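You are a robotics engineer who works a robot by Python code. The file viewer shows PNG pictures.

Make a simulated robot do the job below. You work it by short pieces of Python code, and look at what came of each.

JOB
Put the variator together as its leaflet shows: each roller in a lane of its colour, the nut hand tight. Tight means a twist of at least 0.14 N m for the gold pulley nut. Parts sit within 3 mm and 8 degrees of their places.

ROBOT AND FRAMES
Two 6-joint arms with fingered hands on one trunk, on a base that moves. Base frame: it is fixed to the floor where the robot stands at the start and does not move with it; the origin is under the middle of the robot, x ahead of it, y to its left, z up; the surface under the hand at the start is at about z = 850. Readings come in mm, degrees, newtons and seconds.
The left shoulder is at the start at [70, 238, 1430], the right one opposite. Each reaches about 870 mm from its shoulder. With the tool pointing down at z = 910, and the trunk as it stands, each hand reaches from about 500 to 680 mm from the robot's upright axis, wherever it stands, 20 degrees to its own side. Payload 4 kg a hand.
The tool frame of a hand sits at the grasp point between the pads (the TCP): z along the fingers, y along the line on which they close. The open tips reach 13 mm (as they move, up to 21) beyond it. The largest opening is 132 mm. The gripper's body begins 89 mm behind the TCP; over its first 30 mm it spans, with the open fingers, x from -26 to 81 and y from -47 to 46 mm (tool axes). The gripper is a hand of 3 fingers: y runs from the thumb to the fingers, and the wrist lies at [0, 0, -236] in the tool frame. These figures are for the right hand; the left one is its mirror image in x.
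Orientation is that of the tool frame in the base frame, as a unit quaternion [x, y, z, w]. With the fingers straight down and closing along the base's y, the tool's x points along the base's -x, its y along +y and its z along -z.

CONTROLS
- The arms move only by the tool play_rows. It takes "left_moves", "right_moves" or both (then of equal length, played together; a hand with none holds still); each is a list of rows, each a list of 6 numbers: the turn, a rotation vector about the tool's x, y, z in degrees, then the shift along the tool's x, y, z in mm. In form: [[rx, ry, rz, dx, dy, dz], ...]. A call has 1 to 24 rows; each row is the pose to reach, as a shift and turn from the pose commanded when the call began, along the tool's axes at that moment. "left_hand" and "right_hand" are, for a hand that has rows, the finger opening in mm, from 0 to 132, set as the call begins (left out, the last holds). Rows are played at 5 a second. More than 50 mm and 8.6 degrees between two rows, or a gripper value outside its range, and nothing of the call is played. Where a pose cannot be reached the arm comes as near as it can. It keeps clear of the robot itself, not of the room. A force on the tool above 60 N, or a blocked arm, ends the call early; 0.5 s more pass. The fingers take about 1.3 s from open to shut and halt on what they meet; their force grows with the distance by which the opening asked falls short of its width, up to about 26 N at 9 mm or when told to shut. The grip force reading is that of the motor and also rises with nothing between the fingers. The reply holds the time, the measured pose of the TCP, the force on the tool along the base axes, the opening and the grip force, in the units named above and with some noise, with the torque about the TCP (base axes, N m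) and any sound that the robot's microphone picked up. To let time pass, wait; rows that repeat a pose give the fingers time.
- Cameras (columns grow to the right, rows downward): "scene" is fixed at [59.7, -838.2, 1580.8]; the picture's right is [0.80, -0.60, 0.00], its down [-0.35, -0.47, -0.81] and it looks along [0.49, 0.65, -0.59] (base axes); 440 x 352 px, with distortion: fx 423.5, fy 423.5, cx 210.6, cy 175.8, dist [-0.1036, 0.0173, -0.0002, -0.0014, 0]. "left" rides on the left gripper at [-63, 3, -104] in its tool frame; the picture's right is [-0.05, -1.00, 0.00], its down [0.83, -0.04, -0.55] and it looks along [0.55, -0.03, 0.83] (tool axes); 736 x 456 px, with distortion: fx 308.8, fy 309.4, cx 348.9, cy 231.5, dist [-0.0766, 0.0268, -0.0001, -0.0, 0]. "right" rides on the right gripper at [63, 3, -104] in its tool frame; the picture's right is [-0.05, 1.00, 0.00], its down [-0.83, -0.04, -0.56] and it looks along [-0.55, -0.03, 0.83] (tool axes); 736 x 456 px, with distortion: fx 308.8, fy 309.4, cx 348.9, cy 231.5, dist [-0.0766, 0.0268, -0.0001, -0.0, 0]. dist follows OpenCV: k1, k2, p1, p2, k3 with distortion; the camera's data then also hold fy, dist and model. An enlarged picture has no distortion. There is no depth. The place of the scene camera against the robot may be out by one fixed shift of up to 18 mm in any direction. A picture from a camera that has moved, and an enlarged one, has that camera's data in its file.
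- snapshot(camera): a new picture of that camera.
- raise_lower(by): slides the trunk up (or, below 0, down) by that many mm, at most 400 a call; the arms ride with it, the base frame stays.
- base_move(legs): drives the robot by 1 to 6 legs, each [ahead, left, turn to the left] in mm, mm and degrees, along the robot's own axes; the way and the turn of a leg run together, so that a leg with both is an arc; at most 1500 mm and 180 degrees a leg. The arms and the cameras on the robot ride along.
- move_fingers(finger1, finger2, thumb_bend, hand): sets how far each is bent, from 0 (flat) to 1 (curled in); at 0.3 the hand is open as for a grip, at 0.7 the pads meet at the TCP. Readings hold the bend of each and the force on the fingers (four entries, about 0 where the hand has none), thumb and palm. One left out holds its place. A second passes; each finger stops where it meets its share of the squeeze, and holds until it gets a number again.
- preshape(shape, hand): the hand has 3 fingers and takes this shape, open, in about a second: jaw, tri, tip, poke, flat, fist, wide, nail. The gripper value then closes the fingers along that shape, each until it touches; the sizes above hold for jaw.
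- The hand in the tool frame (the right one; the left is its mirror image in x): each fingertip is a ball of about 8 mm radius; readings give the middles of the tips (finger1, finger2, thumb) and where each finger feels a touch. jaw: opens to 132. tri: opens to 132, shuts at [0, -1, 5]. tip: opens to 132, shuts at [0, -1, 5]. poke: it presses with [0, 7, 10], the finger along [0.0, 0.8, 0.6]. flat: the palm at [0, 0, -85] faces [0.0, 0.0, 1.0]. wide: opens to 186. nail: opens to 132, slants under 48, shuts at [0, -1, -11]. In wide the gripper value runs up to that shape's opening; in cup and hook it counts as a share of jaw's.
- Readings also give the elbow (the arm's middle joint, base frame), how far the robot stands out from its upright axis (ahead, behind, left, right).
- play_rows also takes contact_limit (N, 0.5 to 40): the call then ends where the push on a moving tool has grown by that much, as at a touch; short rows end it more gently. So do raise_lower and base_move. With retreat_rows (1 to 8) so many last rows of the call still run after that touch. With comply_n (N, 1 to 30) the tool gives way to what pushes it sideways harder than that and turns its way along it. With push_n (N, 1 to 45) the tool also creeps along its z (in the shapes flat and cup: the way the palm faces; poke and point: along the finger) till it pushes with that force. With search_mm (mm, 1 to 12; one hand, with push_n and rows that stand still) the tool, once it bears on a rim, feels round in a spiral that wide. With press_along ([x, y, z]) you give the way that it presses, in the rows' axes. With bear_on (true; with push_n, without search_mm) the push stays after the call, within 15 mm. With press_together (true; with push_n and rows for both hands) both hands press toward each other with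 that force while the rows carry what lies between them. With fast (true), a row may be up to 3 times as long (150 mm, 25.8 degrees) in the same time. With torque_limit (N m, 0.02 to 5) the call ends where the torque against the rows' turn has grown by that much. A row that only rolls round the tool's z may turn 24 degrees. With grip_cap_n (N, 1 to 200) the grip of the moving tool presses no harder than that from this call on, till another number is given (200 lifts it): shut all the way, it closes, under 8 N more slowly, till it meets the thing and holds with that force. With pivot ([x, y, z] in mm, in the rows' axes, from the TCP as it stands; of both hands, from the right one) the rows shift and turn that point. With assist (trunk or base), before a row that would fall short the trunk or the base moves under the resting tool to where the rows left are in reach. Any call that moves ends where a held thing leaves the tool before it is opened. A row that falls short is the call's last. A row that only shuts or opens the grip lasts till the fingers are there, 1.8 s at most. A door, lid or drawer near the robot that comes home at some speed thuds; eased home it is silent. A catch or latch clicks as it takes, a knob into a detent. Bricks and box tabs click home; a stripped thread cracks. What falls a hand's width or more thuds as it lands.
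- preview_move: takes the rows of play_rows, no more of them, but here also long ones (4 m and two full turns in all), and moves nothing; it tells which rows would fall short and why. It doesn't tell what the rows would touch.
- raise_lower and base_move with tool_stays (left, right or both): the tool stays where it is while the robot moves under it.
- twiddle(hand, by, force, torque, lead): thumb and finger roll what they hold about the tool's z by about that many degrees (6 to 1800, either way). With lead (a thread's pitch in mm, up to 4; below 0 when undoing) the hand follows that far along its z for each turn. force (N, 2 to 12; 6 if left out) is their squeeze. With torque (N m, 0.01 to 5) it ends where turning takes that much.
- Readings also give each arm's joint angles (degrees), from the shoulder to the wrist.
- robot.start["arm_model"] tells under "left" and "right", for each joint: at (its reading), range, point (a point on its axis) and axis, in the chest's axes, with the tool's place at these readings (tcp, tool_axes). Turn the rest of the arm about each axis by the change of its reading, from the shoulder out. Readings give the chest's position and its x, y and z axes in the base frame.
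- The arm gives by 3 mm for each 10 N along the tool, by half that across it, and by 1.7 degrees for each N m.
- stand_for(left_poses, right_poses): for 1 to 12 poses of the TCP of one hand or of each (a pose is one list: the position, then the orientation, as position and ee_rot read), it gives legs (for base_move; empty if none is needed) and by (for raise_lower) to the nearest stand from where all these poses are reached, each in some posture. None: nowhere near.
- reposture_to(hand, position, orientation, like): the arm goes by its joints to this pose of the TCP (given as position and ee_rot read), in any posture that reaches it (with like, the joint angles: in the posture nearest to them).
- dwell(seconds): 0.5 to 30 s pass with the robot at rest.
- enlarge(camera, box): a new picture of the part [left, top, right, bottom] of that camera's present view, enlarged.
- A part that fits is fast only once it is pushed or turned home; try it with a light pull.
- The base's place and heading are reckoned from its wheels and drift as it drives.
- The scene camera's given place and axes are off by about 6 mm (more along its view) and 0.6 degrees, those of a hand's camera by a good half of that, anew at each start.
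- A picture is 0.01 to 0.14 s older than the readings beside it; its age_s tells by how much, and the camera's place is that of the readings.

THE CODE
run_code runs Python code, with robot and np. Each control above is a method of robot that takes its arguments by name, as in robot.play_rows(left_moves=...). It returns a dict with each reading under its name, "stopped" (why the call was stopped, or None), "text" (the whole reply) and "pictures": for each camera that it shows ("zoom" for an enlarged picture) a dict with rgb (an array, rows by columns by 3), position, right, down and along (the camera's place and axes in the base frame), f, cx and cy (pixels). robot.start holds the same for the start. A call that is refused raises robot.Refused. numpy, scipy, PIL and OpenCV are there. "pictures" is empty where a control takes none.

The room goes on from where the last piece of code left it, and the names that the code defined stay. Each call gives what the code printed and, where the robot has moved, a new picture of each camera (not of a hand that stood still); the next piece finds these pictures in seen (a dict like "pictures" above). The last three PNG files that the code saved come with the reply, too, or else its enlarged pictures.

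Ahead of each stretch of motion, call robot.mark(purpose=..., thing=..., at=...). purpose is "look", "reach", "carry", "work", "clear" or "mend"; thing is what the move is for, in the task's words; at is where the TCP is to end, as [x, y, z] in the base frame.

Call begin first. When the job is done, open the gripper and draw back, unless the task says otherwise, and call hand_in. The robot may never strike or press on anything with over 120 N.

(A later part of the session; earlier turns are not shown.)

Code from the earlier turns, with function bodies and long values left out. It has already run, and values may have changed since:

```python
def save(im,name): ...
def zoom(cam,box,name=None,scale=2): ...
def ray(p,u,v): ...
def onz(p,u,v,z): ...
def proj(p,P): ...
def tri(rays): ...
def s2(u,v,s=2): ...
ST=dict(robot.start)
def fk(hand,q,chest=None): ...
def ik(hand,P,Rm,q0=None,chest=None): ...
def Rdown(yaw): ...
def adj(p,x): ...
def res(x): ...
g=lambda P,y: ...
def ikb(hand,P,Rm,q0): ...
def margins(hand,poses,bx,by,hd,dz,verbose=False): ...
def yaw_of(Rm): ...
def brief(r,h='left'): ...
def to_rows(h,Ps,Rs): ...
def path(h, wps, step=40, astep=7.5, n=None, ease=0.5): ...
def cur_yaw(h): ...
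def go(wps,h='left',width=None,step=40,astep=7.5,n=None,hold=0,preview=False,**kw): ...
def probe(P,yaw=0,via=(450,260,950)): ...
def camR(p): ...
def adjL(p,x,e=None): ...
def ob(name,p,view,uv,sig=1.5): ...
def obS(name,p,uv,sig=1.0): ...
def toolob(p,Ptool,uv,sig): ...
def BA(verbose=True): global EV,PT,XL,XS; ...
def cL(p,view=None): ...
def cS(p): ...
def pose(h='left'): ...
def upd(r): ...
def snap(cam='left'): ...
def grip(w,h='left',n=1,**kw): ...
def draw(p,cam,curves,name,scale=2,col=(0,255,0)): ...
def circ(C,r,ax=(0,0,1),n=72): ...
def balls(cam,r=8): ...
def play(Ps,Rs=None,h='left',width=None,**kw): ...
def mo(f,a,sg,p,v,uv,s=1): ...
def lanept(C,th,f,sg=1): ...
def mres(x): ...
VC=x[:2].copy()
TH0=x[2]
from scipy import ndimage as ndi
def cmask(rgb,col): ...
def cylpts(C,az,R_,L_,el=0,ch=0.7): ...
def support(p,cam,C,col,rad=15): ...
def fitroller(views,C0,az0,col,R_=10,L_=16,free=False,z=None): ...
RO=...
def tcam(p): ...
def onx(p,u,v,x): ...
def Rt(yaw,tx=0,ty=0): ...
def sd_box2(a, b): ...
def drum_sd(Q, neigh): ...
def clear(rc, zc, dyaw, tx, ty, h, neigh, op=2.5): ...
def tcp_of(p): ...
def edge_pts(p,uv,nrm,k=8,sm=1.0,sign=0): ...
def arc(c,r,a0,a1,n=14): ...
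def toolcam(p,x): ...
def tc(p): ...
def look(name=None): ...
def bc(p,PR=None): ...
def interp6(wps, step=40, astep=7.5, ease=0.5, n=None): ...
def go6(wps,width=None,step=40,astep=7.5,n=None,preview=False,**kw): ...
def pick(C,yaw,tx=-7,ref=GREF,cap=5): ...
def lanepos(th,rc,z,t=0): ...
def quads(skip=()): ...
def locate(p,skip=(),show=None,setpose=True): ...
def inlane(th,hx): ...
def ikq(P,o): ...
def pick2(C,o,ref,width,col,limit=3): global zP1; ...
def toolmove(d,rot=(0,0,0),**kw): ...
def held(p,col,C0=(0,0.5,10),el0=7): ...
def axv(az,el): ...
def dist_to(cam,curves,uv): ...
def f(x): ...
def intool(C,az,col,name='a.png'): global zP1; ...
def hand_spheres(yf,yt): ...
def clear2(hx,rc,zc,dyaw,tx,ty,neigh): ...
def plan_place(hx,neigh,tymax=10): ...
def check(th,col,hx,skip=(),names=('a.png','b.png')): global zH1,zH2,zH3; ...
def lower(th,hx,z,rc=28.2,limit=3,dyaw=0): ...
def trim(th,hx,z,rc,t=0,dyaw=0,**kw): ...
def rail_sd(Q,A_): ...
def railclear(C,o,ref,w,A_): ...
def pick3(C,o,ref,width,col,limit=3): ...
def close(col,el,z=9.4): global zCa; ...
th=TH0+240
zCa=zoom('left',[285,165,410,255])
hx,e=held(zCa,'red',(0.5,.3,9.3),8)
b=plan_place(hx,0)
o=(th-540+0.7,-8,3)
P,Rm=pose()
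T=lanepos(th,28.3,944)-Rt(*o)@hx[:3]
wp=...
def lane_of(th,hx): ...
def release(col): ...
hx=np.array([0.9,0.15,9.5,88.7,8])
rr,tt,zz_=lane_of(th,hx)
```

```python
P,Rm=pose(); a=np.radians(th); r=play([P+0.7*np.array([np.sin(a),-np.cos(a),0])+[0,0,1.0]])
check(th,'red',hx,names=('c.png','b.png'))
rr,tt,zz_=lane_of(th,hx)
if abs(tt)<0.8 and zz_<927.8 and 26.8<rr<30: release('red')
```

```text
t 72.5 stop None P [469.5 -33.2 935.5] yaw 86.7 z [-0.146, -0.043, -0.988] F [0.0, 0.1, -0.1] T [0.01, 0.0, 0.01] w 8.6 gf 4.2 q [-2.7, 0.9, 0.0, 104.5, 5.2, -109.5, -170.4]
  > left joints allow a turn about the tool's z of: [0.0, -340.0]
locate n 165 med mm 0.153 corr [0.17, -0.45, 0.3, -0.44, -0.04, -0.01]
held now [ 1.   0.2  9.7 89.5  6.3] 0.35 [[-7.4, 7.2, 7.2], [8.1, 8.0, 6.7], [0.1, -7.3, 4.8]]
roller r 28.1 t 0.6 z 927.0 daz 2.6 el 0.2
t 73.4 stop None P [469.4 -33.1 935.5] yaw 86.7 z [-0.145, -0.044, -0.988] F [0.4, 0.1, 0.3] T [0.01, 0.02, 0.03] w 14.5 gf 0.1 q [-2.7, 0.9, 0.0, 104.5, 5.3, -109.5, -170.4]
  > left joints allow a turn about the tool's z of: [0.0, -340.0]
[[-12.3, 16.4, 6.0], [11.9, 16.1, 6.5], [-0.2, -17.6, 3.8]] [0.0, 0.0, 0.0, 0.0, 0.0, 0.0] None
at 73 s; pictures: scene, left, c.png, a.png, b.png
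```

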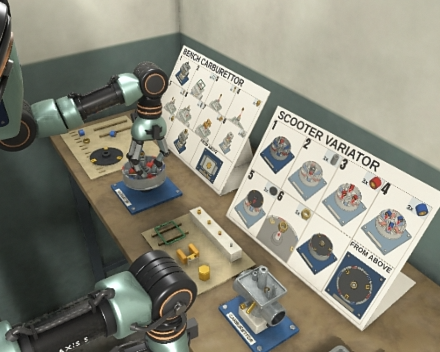

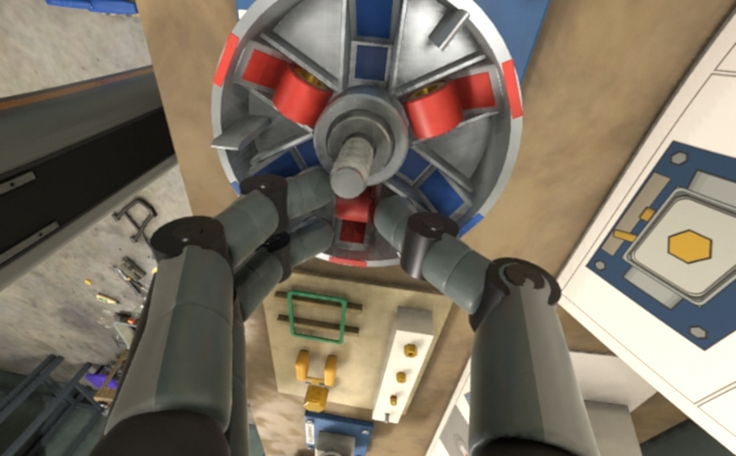

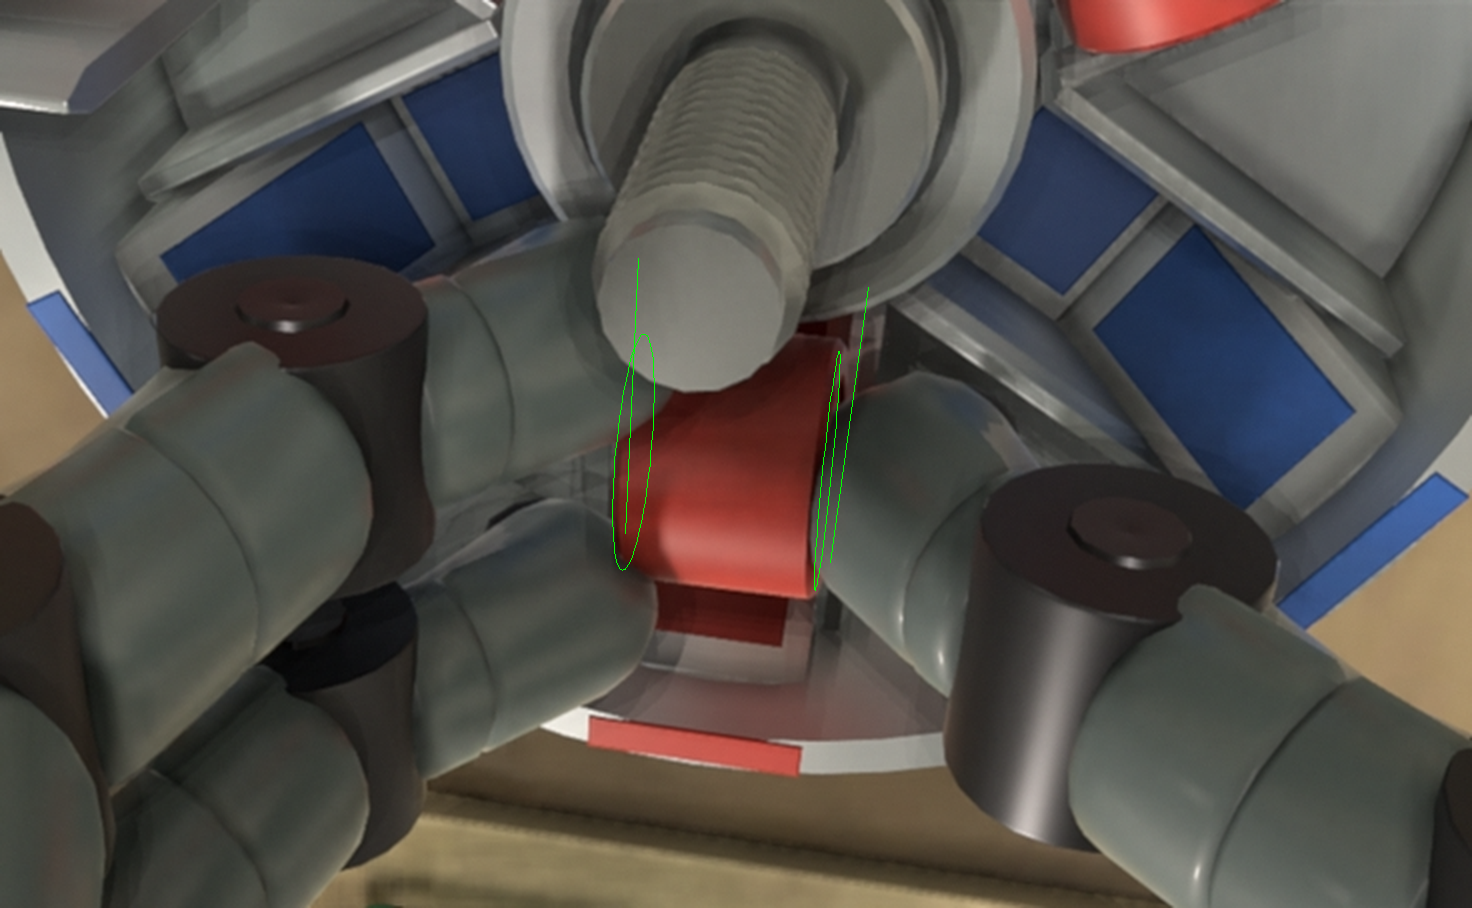

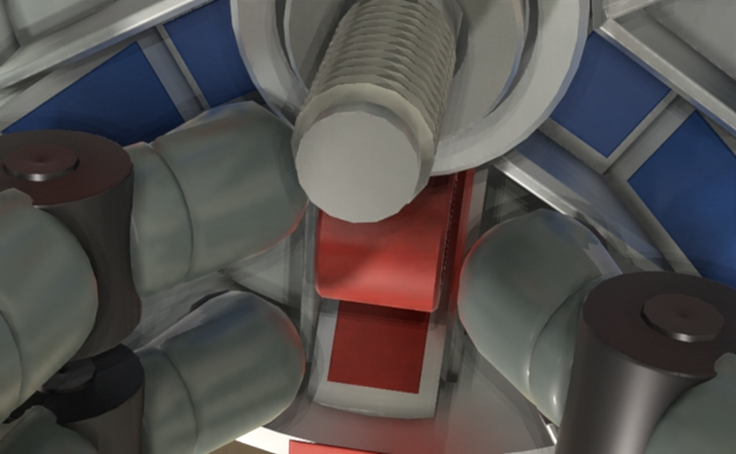

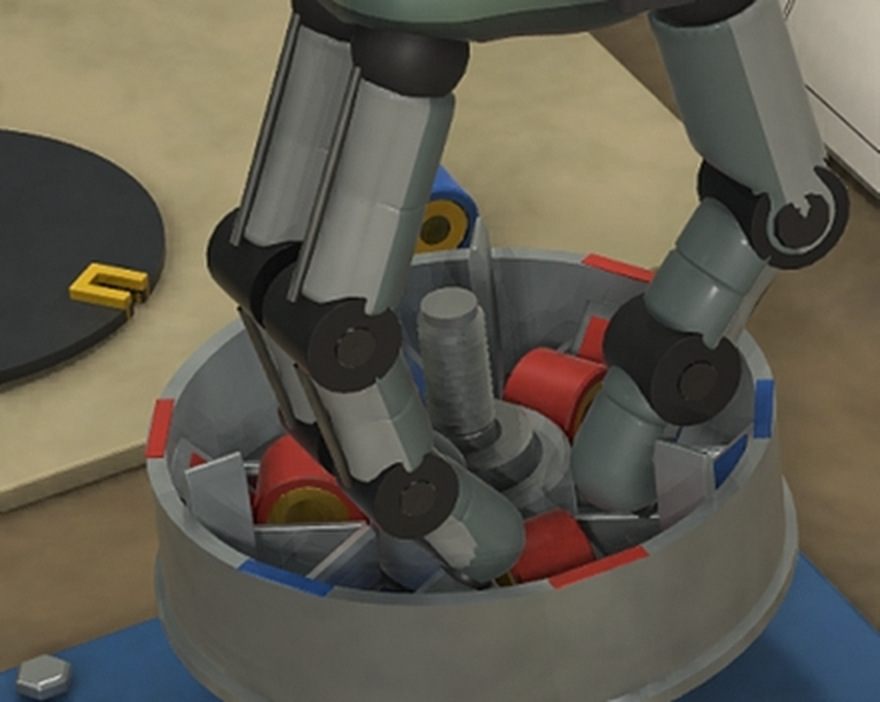

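```python
def hand_spheres(yf,yt):
    S_=[]
    for x in (-12,12):
        for s in np.linspace(0,1,8): S_.append((x,yf+13*s,5.2-21*s,7.7+0.8*s))
        for dx in (-3.9,0,3.9): S_.append((x+dx,yf-0.3,12.9,1.3))
    for s in np.linspace(0,1,8): S_.append((0,-yt-10*s,4-24.5*s,8.6+0.9*s))
    for dx in (-4,0,4): S_.append((dx,-yt-0.5,12.6,1.3))
    return np.array(S_)
print(clear2(hx,28.4,926.1,1.3,-8,3,0))
hxn=np.array([-0.7,0.3,9.4,90,8.])
for dy,tx,ty,rc,zc in [(1,-9,0,27.8,927),(1,-9,0,27.8,928),(1,-9,-3,27.6,927),(0,-9,0,27.6,927.5),(3,-9,0,28,928),(2,-9,3,28.5,928)]:
    o=(TH0+60-360-dy,tx,-ty); print(dy,tx,ty,rc,zc,ikq(lanepos(TH0+60,rc,zc+9),o)[0][-1].round(1),{k:round(float(v),1) for k,v in clear2(hxn,rc,zc,dy,tx,ty,1).items()})
look(); P,Rm=pose(); C,az=RO['blue3']; C=np.array([C[0]-0.5,C[1]-1.5,866]); o=(az-270,-8,0); T=C-Rt(*o)@[0,1,9.4]+[0,0,22]
y0=cur_yaw('left')
wp=[(P+[0.5,-0.5,14],(y0,-7,3)),((476,-37,970),(y0+2,-5,3)),((515,5,974),(-252,-4,2)),((535,95,950),(-208,-6,0.5)),(T+[-0.5,-6,14],(o[0]-1,-8,0)),(T,o)]
robot.mark(purpose="reach",thing="blue roller",at=(C+[0,0,9]).tolist())
if go6(wp,preview=True,step=38):
    r=go6(wp,step=38)
    look(); zEa=zoom('left',[260,120,450,260],'a.png',1); zEd=zoom('scene',[112,140,172,185],'c.png')
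    x,e=fitroller([(zEa,bc(zEa))],C,az,'blue',9.85,15,z=866); print(x,e,pose()[0])
```

```text
{'hub': 0.39011037889059796, 'sleeve': 1.8250518102499766, 'shaft': 6.407218182133756, 'rim': 2.9115066434856063, 'rib': 0.9266410706640773, 'wall': 5.119880753022749, 'rollhub': np.float64(1.8289981662043484)}
1 -9 0 27.8 927 -171.2 {'hub': 2.3, 'sleeve': 3.3, 'shaft': 7.0, 'rim': 2.0, 'rib': -0.8, 'wall': 5.9, 'nb': 0.5, 'rollhub': 1.7}
1 -9 0 27.8 928 -171.1 {'hub': 3.3, 'sleeve': 3.9, 'shaft': 7.0, 'rim': 2.4, 'rib': -0.8, 'wall': 6.8, 'nb': 1.1, 'rollhub': 2.1}
1 -9 -3 27.6 927 -169.6 {'hub': 3.0, 'sleeve': 3.6, 'shaft': 7.0, 'rim': 1.8, 'rib': -1.4, 'wall': 5.7, 'nb': 0.6, 'rollhub': 1.5}
0 -9 0 27.6 927.5 -170.1 {'hub': 2.7, 'sleeve': 3.3, 'shaft': 6.6, 'rim': 2.5, 'rib': -1.0, 'wall': 6.4, 'nb': 0.9, 'rollhub': 1.7}
3 -9 0 28 928 -173.3 {'hub': 3.5, 'sleeve': 4.5, 'shaft': 7.8, 'rim': 1.9, 'rib': -0.3, 'wall': 6.8, 'nb': 0.7, 'rollhub': 2.3}
2 -9 3 28.5 928 -173.9 {'hub': 2.8, 'sleeve': 4.1, 'shaft': 7.8, 'rim': 2.2, 'rib': -0.5, 'wall': 6.6, 'nb': 1.2, 'rollhub': 2.7}
14 every row is in reach
t 76.8 stop None P [544.7 150.8 898.3] yaw 174.1 z [-0.013, -0.143, -0.99] F [-0.4, 0.1, 0.4] T [0.03, -0.02, -0.02] w 14.5 gf 0.1 q [-1.8, 34.5, 0.0, 84.5, 43.0, -83.2, -88.6]
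  > left joints allow a turn about the tool's z of: [80.0, -260.0]
[542.  147.9  83.7 866.    9.8  15. ] 0.14841726156461704 [544.1 150.4 897.4]
at 77 s; pictures: scene, left, a.png, c.png
```

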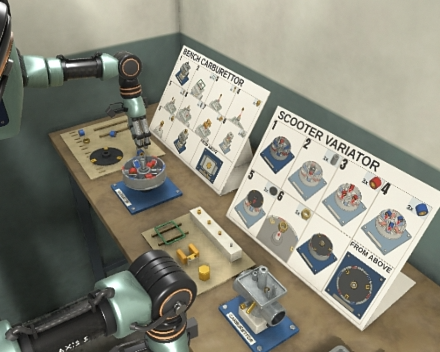

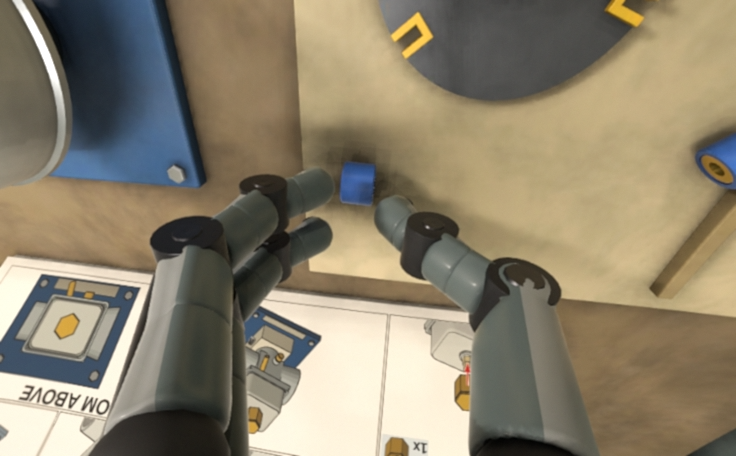

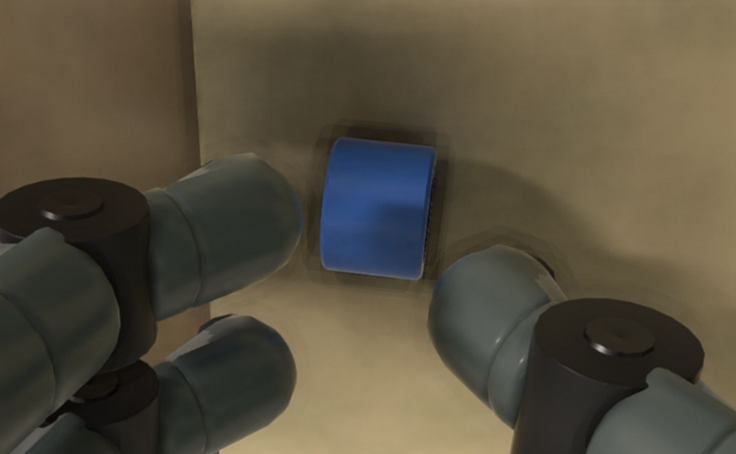

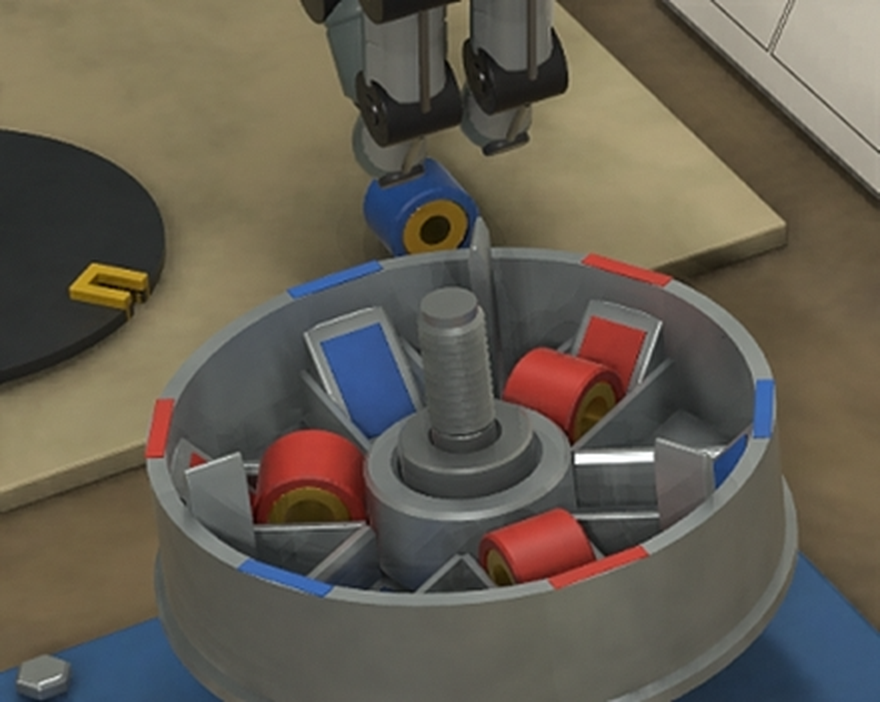

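```python
C=np.array([x[0],x[1],866]); o=(x[2]-270,-8,0)
r,inT=pick3(C,o,[0.3,0.8,9.4],25,'blue')
if abs(inT[0]-.3)<1.6 and abs(inT[1]-1)<2.5 and 8.3<inT[2]<10.3: hx=close('blue',8)
```

```text
t 78.3 stop None P [542.7 151.1 875.5] yaw 173.6 z [-0.015, -0.131, -0.991] F [0.3, -0.4, 0.0] T [0.02, -0.02, 0.02] w 21.9 gf 0.1 q [-1.0, 31.8, 0.0, 80.7, 39.9, -81.3, -91.2]
  > left joints allow a turn about the tool's z of: [80.0, -260.0]
[542.6 149.  -96.5 866.    9.8  15. ] 0.21 in tool [ 0.9 -0.1  9.8] None
t 80.1 stop None P [542.9 150.7 875.5] yaw 173.6 z [-0.015, -0.131, -0.991] F [-1.1, 0.6, -0.2] T [0.01, -0.01, 0.0] w 9.4 gf 5.0 q [-1.0, 31.8, 0.0, 80.8, 39.8, -81.3, -91.1]
  > left joints allow a turn about the tool's z of: [80.0, -260.0]
[[-12.4, 13.3, 4.9], [11.7, 12.7, 4.6], [0.0, -13.8, 3.6]] [2.3, 2.9, 0.0, 0.0, 5.2, 0.0] [[-6.5, 9.0, 6.1], [7.9, 7.7, 6.2], [-0.2, -6.9, 4.9]]
held [ 0.7  0.8 10.  89.6  6.4] 0.16
at 80 s; pictures: scene, left, a.png, b.png
```

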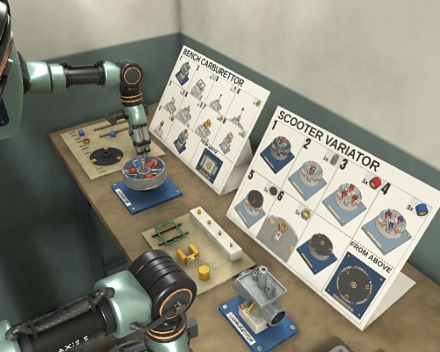

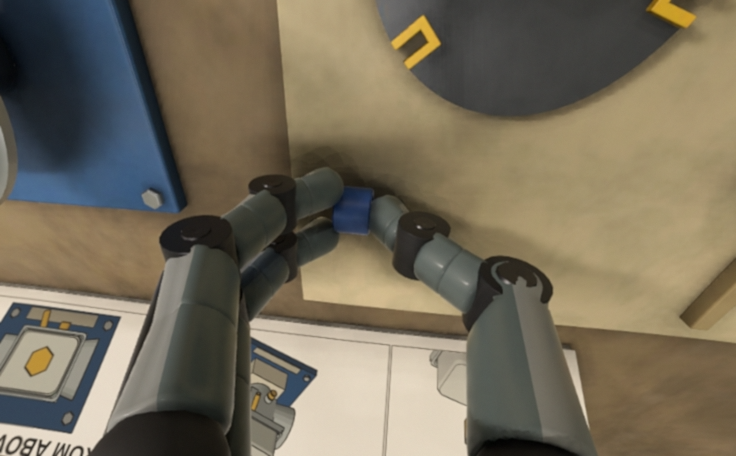

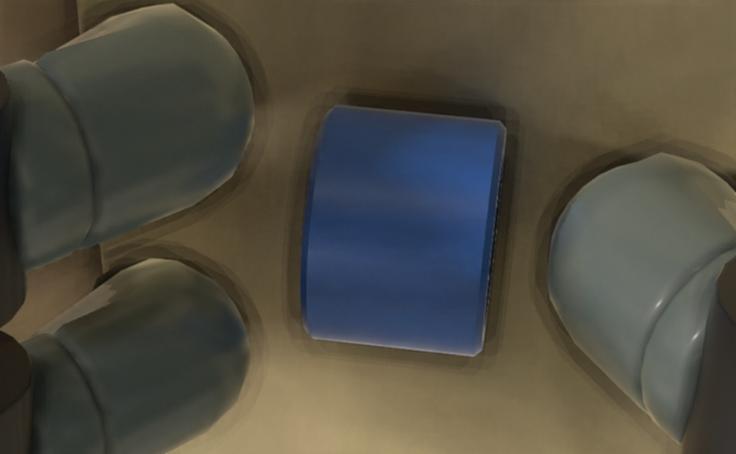

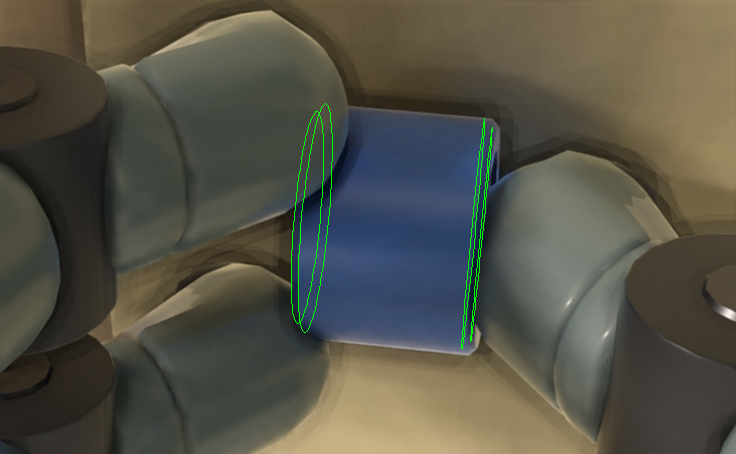

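```python
def cmask(rgb,col):
    f=ndi.gaussian_filter(rgb.astype(float),(0.6,0.6,0)); R_,G_,B_=f[...,0],f[...,1],f[...,2]
    if col=='red': return (R_>1.9*G_)&(R_>1.9*B_)&(R_>45)
    return (B_>1.2*R_)&(B_>1.12*G_)&(B_>35)
hx,e=held(zCa,'blue',(0.6,.5,9.4),7.5); print(hx,e)
hx=np.array([0.7,0.5,9.4,89.6,7.5])
th=TH0+60; o=(th-360-0.3,-8,0); P,Rm=pose(); T=lanepos(th,27.8,945)-Rt(*o)@hx[:3]
wp=[(P+[-1,-2,18],(-188,-8,0)),((520,115,940),(-225,-7,0)),((484,55,964),(-263,-6,0)),(T+[1,7,7],(o[0]+1,-7,0)),(T,o)]
robot.mark(purpose="carry",thing="blue roller",at=(lanepos(th,28,937)).tolist())
if go6(wp,preview=True,step=34):
    r=go6(wp,step=34); check(th,'blue',hx,skip=(0,2,4))
```

```text
[ 0.8  0.5  9.7 88.3  9.5] 0.09064023776283028
14 every row is in reach
t 84.0 stop None P [472.6  21.2 954.8] yaw 85.6 z [-0.137, 0.007, -0.991] F [0.0, 0.1, -0.5] T [0.0, -0.01, -0.02] w 9.4 gf 5.5 q [-3.7, 10.6, 0.0, 108.3, 12.8, -111.9, -169.1]
  > left joints allow a turn about the tool's z of: [0.0, -340.0]
locate n 84 med mm 0.104 corr [0.78, -0.9, -0.76, -0.17, -0.05, -0.03]
held now [ 0.6  0.2  9.1 86.9 14. ] 0.15 [[-7.5, 8.4, 5.8], [7.6, 7.5, 6.4], [-0.3, -7.5, 5.1]]
roller r 26.8 t 0.5 z 944.9 daz 0.2 el 0.2
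at 84 s; pictures: scene, left, b.png, a.png
```

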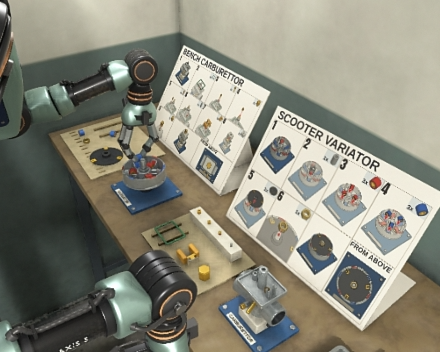

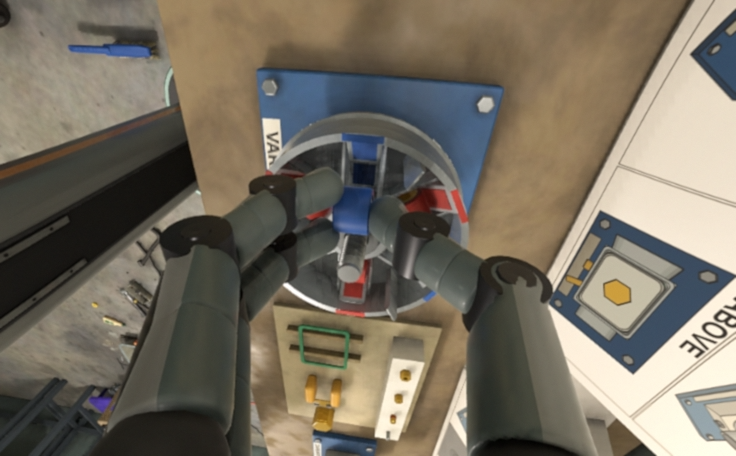

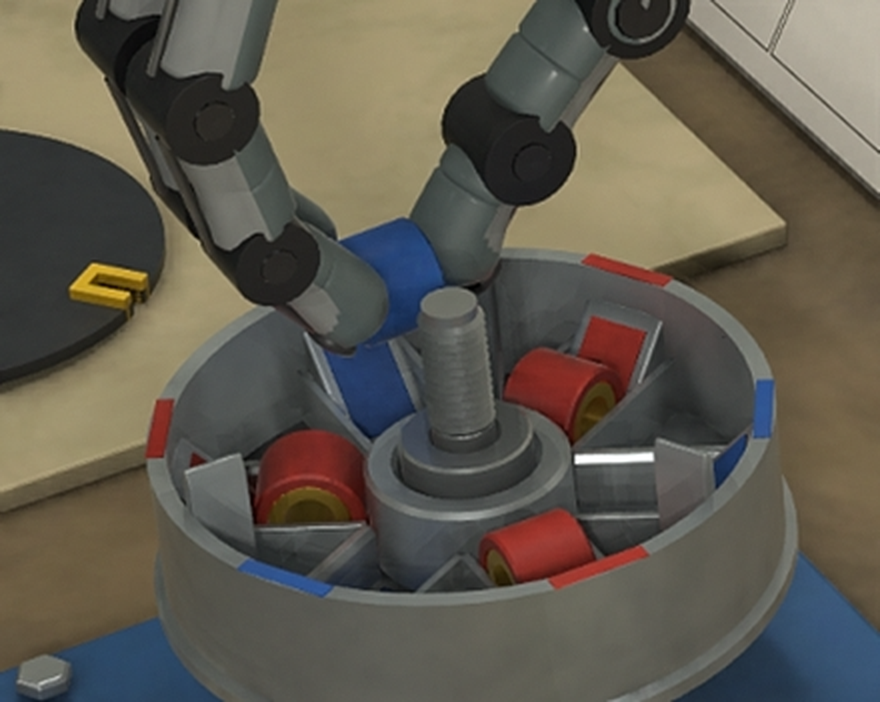

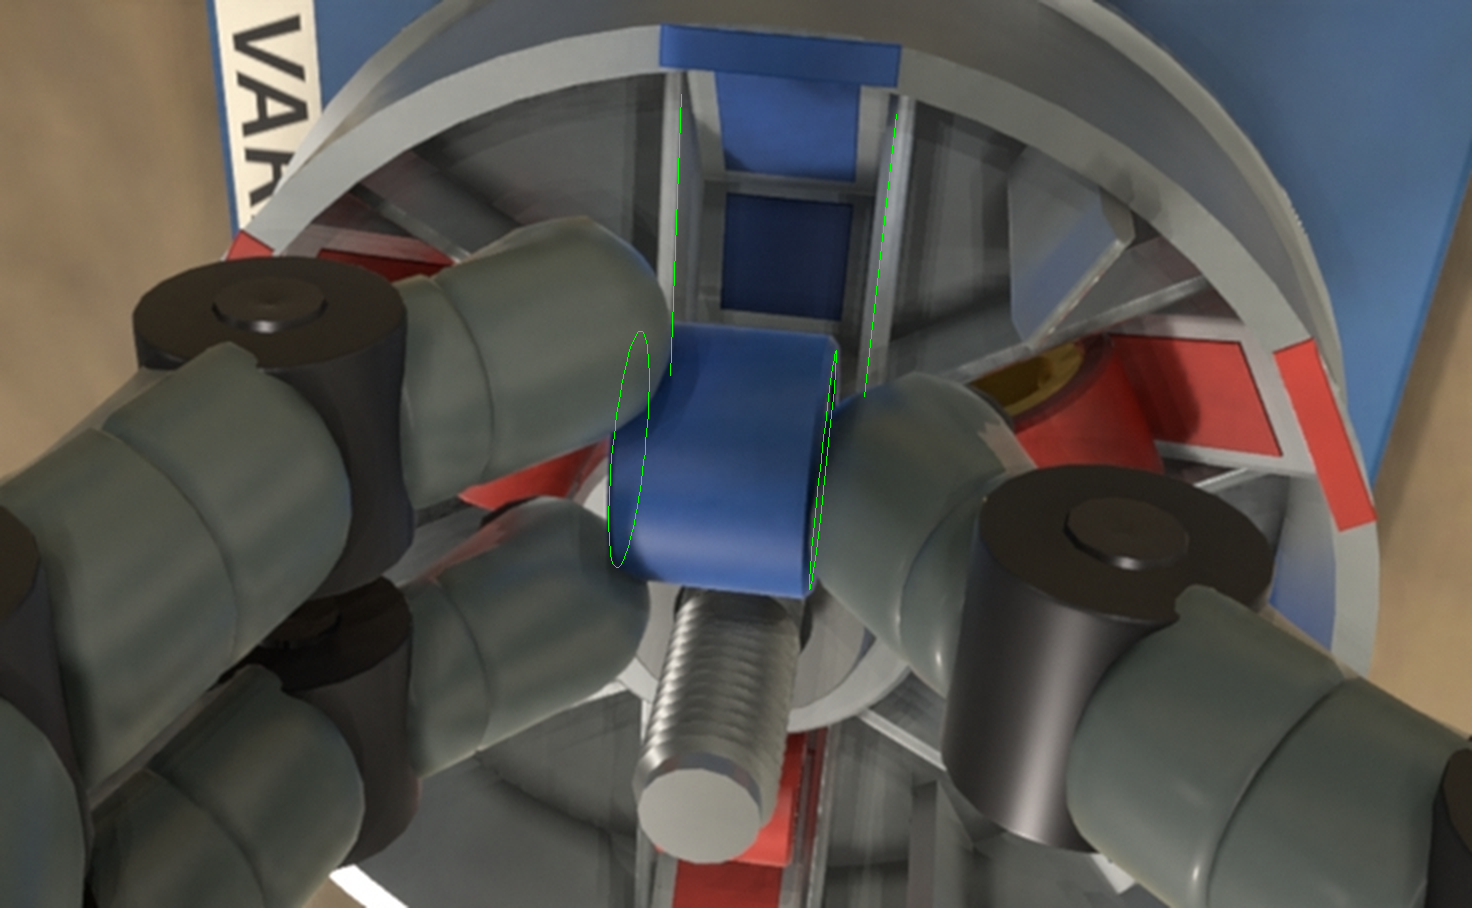

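```python
r=lower(th,hx,926.8,27.3,dyaw=-1.5)
check(th,'blue',hx,names=('c.png','b.png'))
rr,tt,zz_=lane_of(th,hx); Fm=np.linalg.norm(ST['left_ft_force'])
if abs(tt)<0.75 and zz_<928.6 and 26.6<rr<30 and Fm<1.9: release('blue')
```

```text
t 85.3 stop None P [473.   22.5 938.1] yaw 83.9 z [-0.138, 0.01, -0.99] F [0.3, -0.5, 1.2] T [0.0, -0.02, 0.0] w 9.5 gf 4.9 q [-3.8, 10.0, 0.0, 105.1, 11.6, -108.9, -171.7]
  > left joints allow a turn about the tool's z of: [0.0, -340.0]
locate n 96 med mm 0.102 corr [1.08, -0.08, -1.03, -0.3, -0.02, 0.06]
held now [ 0.7  0.5  9.  87.3  9.7] 1.17 [[-7.3, 7.7, 6.4], [8.9, 8.6, 6.1], [-0.9, -9.0, 3.5]]
roller r 27.8 t -0.8 z 927.0 daz -1.4 el 0.3
at 85 s; pictures: scene, left, b.png, c.png
```

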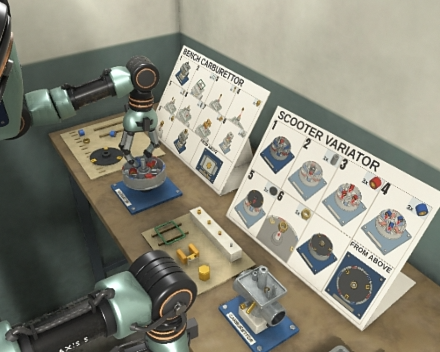

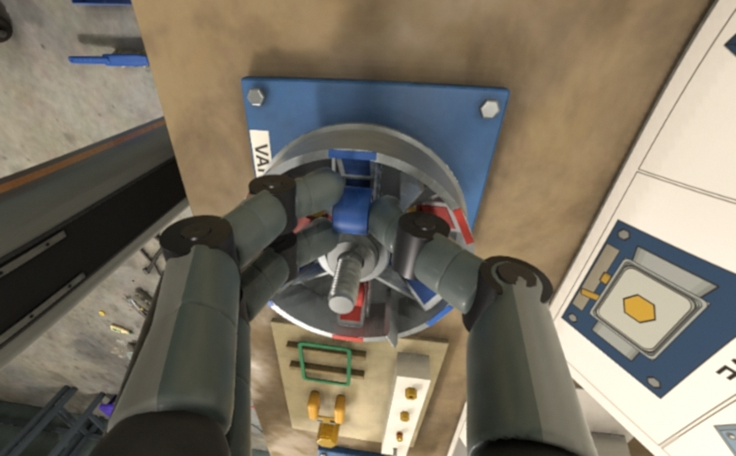

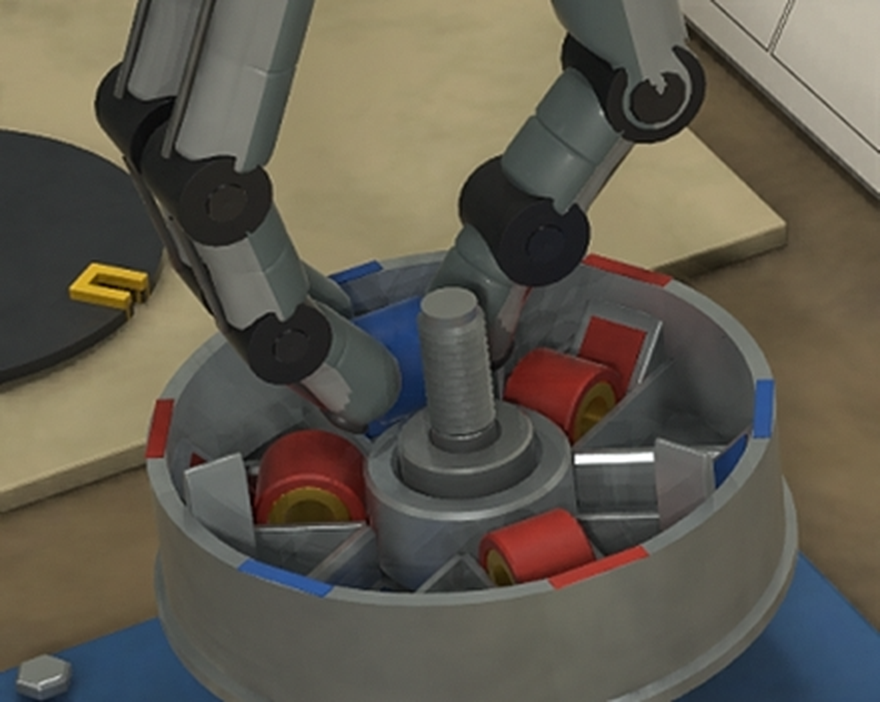

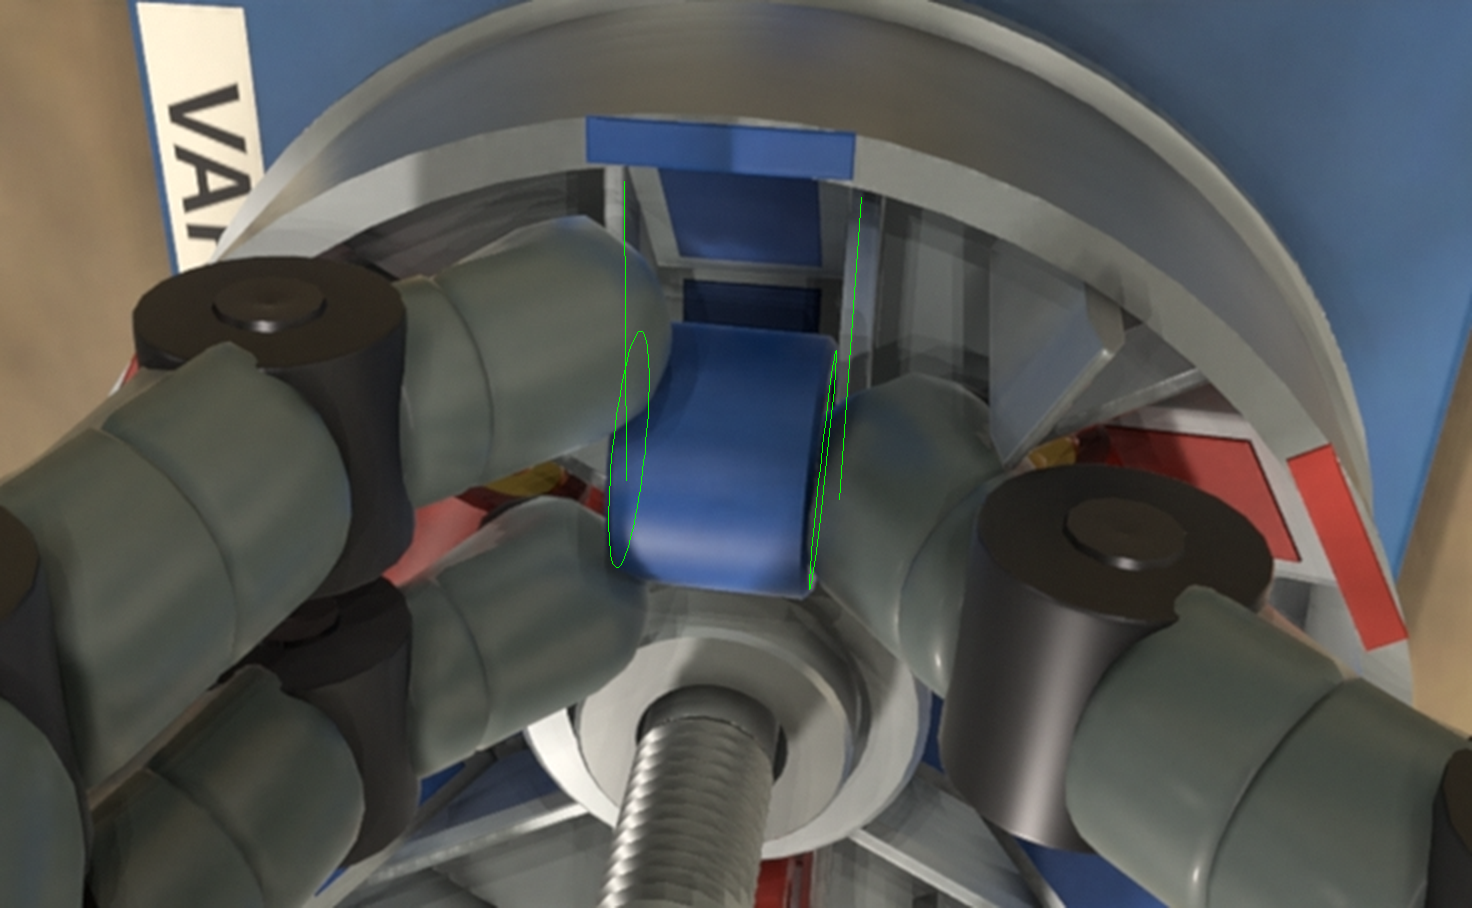

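```python
r=trim(th,hx,927.0,27.3,0.2)
check(th,'blue',hx,names=('c.png','b.png'))
rr,tt,zz_=lane_of(th,hx); Fm=np.linalg.norm(ST['left_ft_force'])
if abs(tt)<0.8 and zz_<928.6 and 26.5<rr<30 and Fm<1.9: release('blue')
```

```text
t 85.8 stop None P [472.2  21.  937.3] yaw 83.9 z [-0.138, 0.01, -0.99] F [0.6, -0.8, 0.5] T [0.01, 0.02, 0.03] w 9.5 gf 4.4 q [-4.1, 9.9, 0.0, 105.5, 11.5, -109.0, -171.6]
  > left joints allow a turn about the tool's z of: [0.0, -340.0]
locate n 98 med mm 0.122 corr [0.11, 0.74, -0.3, -0.28, -0.01, 0.05]
held now [ 0.7  0.9  8.6 88.1  5.7] 0.9 [[-7.1, 8.7, 7.1], [7.7, 8.0, 5.8], [-0.7, -8.0, 3.6]]
roller r 27.7 t 0.7 z 927.4 daz -1.4 el 0.4
t 87.1 stop None P [471.9  20.8 937.4] yaw 83.9 z [-0.138, 0.01, -0.99] F [-0.6, -0.5, 0.7] T [-0.01, 0.01, 0.01] w 15.9 gf 0.1 q [-4.1, 9.9, 0.0, 105.5, 11.6, -109.0, -171.6]
  > left joints allow a turn about the tool's z of: [0.0, -340.0]
[[-11.8, 15.7, 5.8], [12.3, 15.7, 6.4], [0.0, -17.4, 3.8]] [0.0, 0.1, 0.0, 0.0, 0.9, 0.1] [None, None, [-7.8, -22.6, -2.4]]
at 87 s; pictures: scene, left, c.png, a.png, b.png
```

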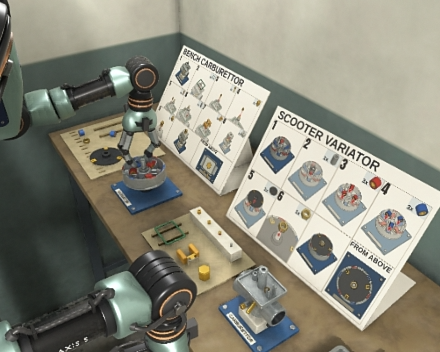

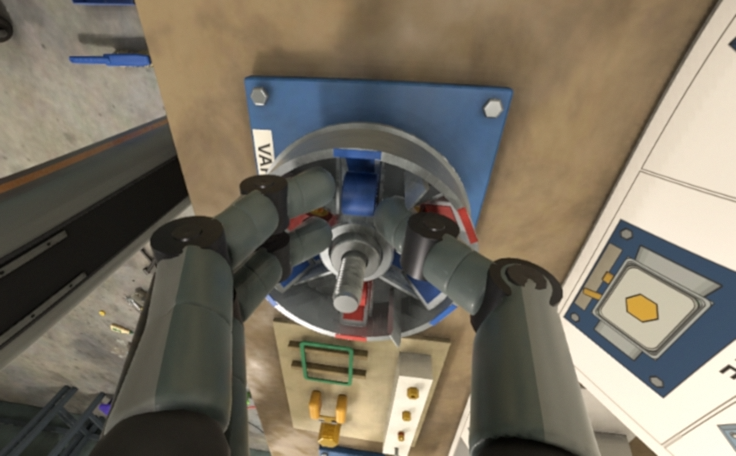

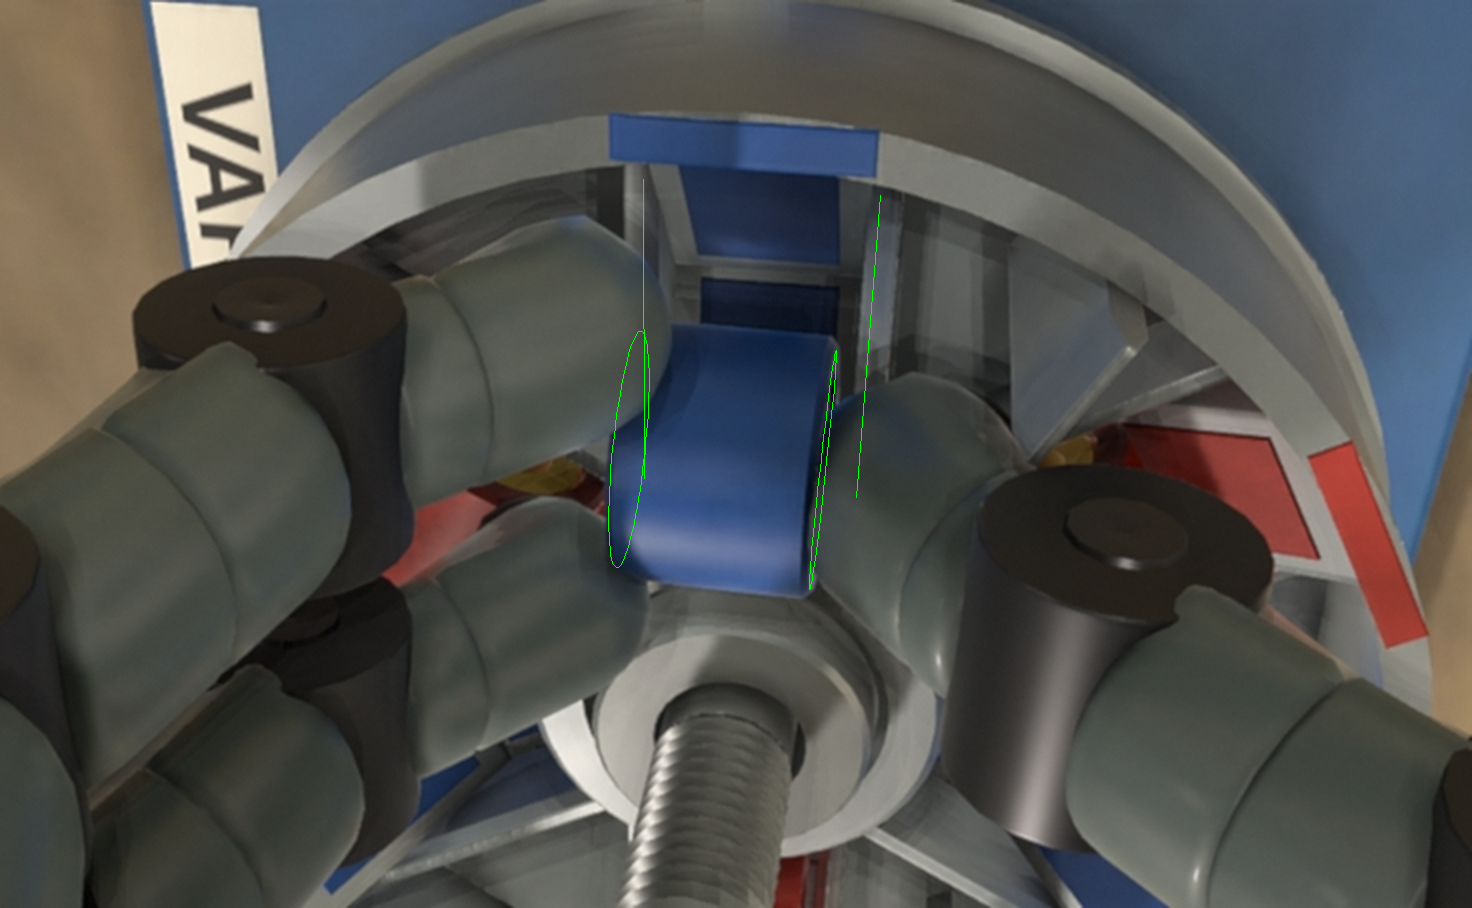

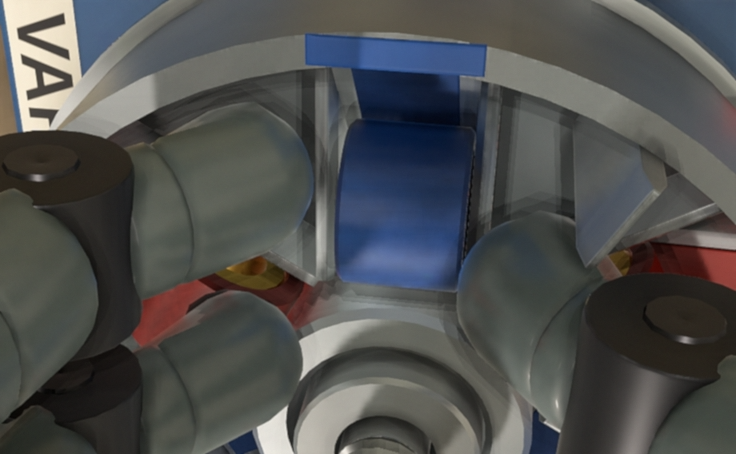

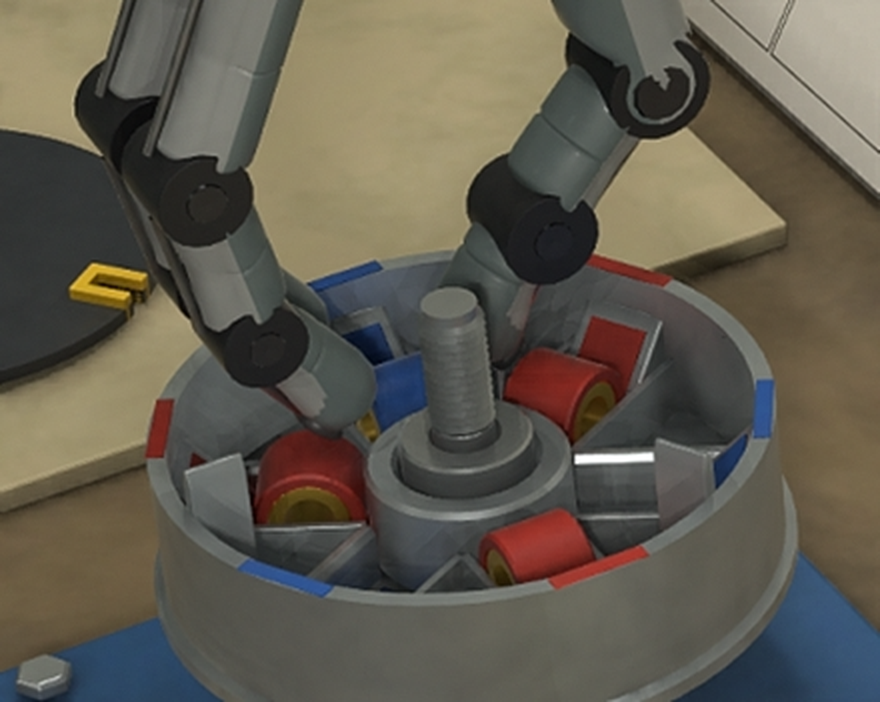

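```python
look(); P,Rm=pose(); C,az=RO['blue1']; C=np.array([C[0]-0.5,C[1]-2,866]); o=(-99,-8,5); T=C-Rt(*o)@[0,1,9.4]+[0,0,22]
y0=cur_yaw('left')
wp=[(P+[0,0,13],(y0,-8,0)),((473,34,962),(y0+5,-7,0)),((478,170,938),(-205,-6,3)),((460,320,912),(-125,-7,5)),(T,o)]
Ps,Rs=interp6(wp,astep=8.3); q=ST['left_joint angles']
for P_,R_ in list(zip(Ps,Rs))[::3]+[(Ps[-1],Rs[-1])]:
    q,e,pts=ik('left',P_,R_,q); print(P_,q,round(e,1),pts[3])
robot.mark(purpose="reach",thing="blue roller",at=(C+[0,0,9]).tolist())
if go6(wp,preview=True,astep=8.3):
    r=go6(wp,astep=8.3)
    LD=look(); zEa=zoom('left',[260,120,450,260],'a.png',1); zEd=zoom('scene',[112,140,172,185],'c.png')
    x,e=fitroller([(zEa,bc(zEa))],C,az,'blue',9.85,15,z=866); print(x,e,pose()[0])
```

```text
[472.6  23.3 955.8] [  -3.4   11.     0.   107.7   12.7 -111.6 -169.9] 0.0 [ 199.9   94.4 1142.2]
[475.   80.2 958. ] [  -7.9   27.8    0.   108.3   32.5 -102.9 -139.9] 0.0 [ 197.1  184.9 1173.1]
[477.2 129.3 947.1] [ -13.9   41.1    0.   105.4   46.1  -88.6 -114.8] 0.0 [ 189.8  249.  1216.6]
[477.9 176.9 936.8] [-20.9  51.7   0.  102.1  55.2 -73.9 -91.9] 0.0 [ 184.2  291.8 1262.2]
[475.1 222.9 929.3] [-28.5  60.5   0.   99.1  61.5 -60.3 -68.8] 0.0 [ 183.5  319.8 1305.4]
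[469.  267.8 922. ] [-35.8  67.2   0.   96.1  65.1 -48.9 -45. ] 0.0 [ 187.2  335.7 1339.9]
[460.9 314.6 913.1] [-40.3  70.3   0.   91.5  66.7 -41.9 -22.6] 0.0 [ 189.7  341.6 1356.4]
[447.9 366.3 899.7] [-41.1  69.3   0.   84.4  68.2 -38.9  -4.4] 0.0 [ 184.5  340.6 1353. ]
[445.1 375.3 897.1] [-40.8  68.8   0.   83.   68.4 -38.7  -1.7] 0.0 [ 183.1  339.9 1350.8]
23 every row is in reach
t 92.7 stop None P [446.  377.6 897.9] yaw -98.9 z [0.15, 0.061, -0.987] F [0.1, -0.7, -0.2] T [0.01, -0.01, 0.0] w 15.5 gf 0.0 q [-42.6, 70.2, 0.0, 83.6, 69.5, -37.2, -0.8]
  > left joints allow a turn about the tool's z of: [170.0, -170.0]
[448.7 376.8  -1.4 866.    9.8  15. ] 0.06612365589219998 [445.5 377.3 897.6]
at 93 s; pictures: scene, left, a.png, c.png
```

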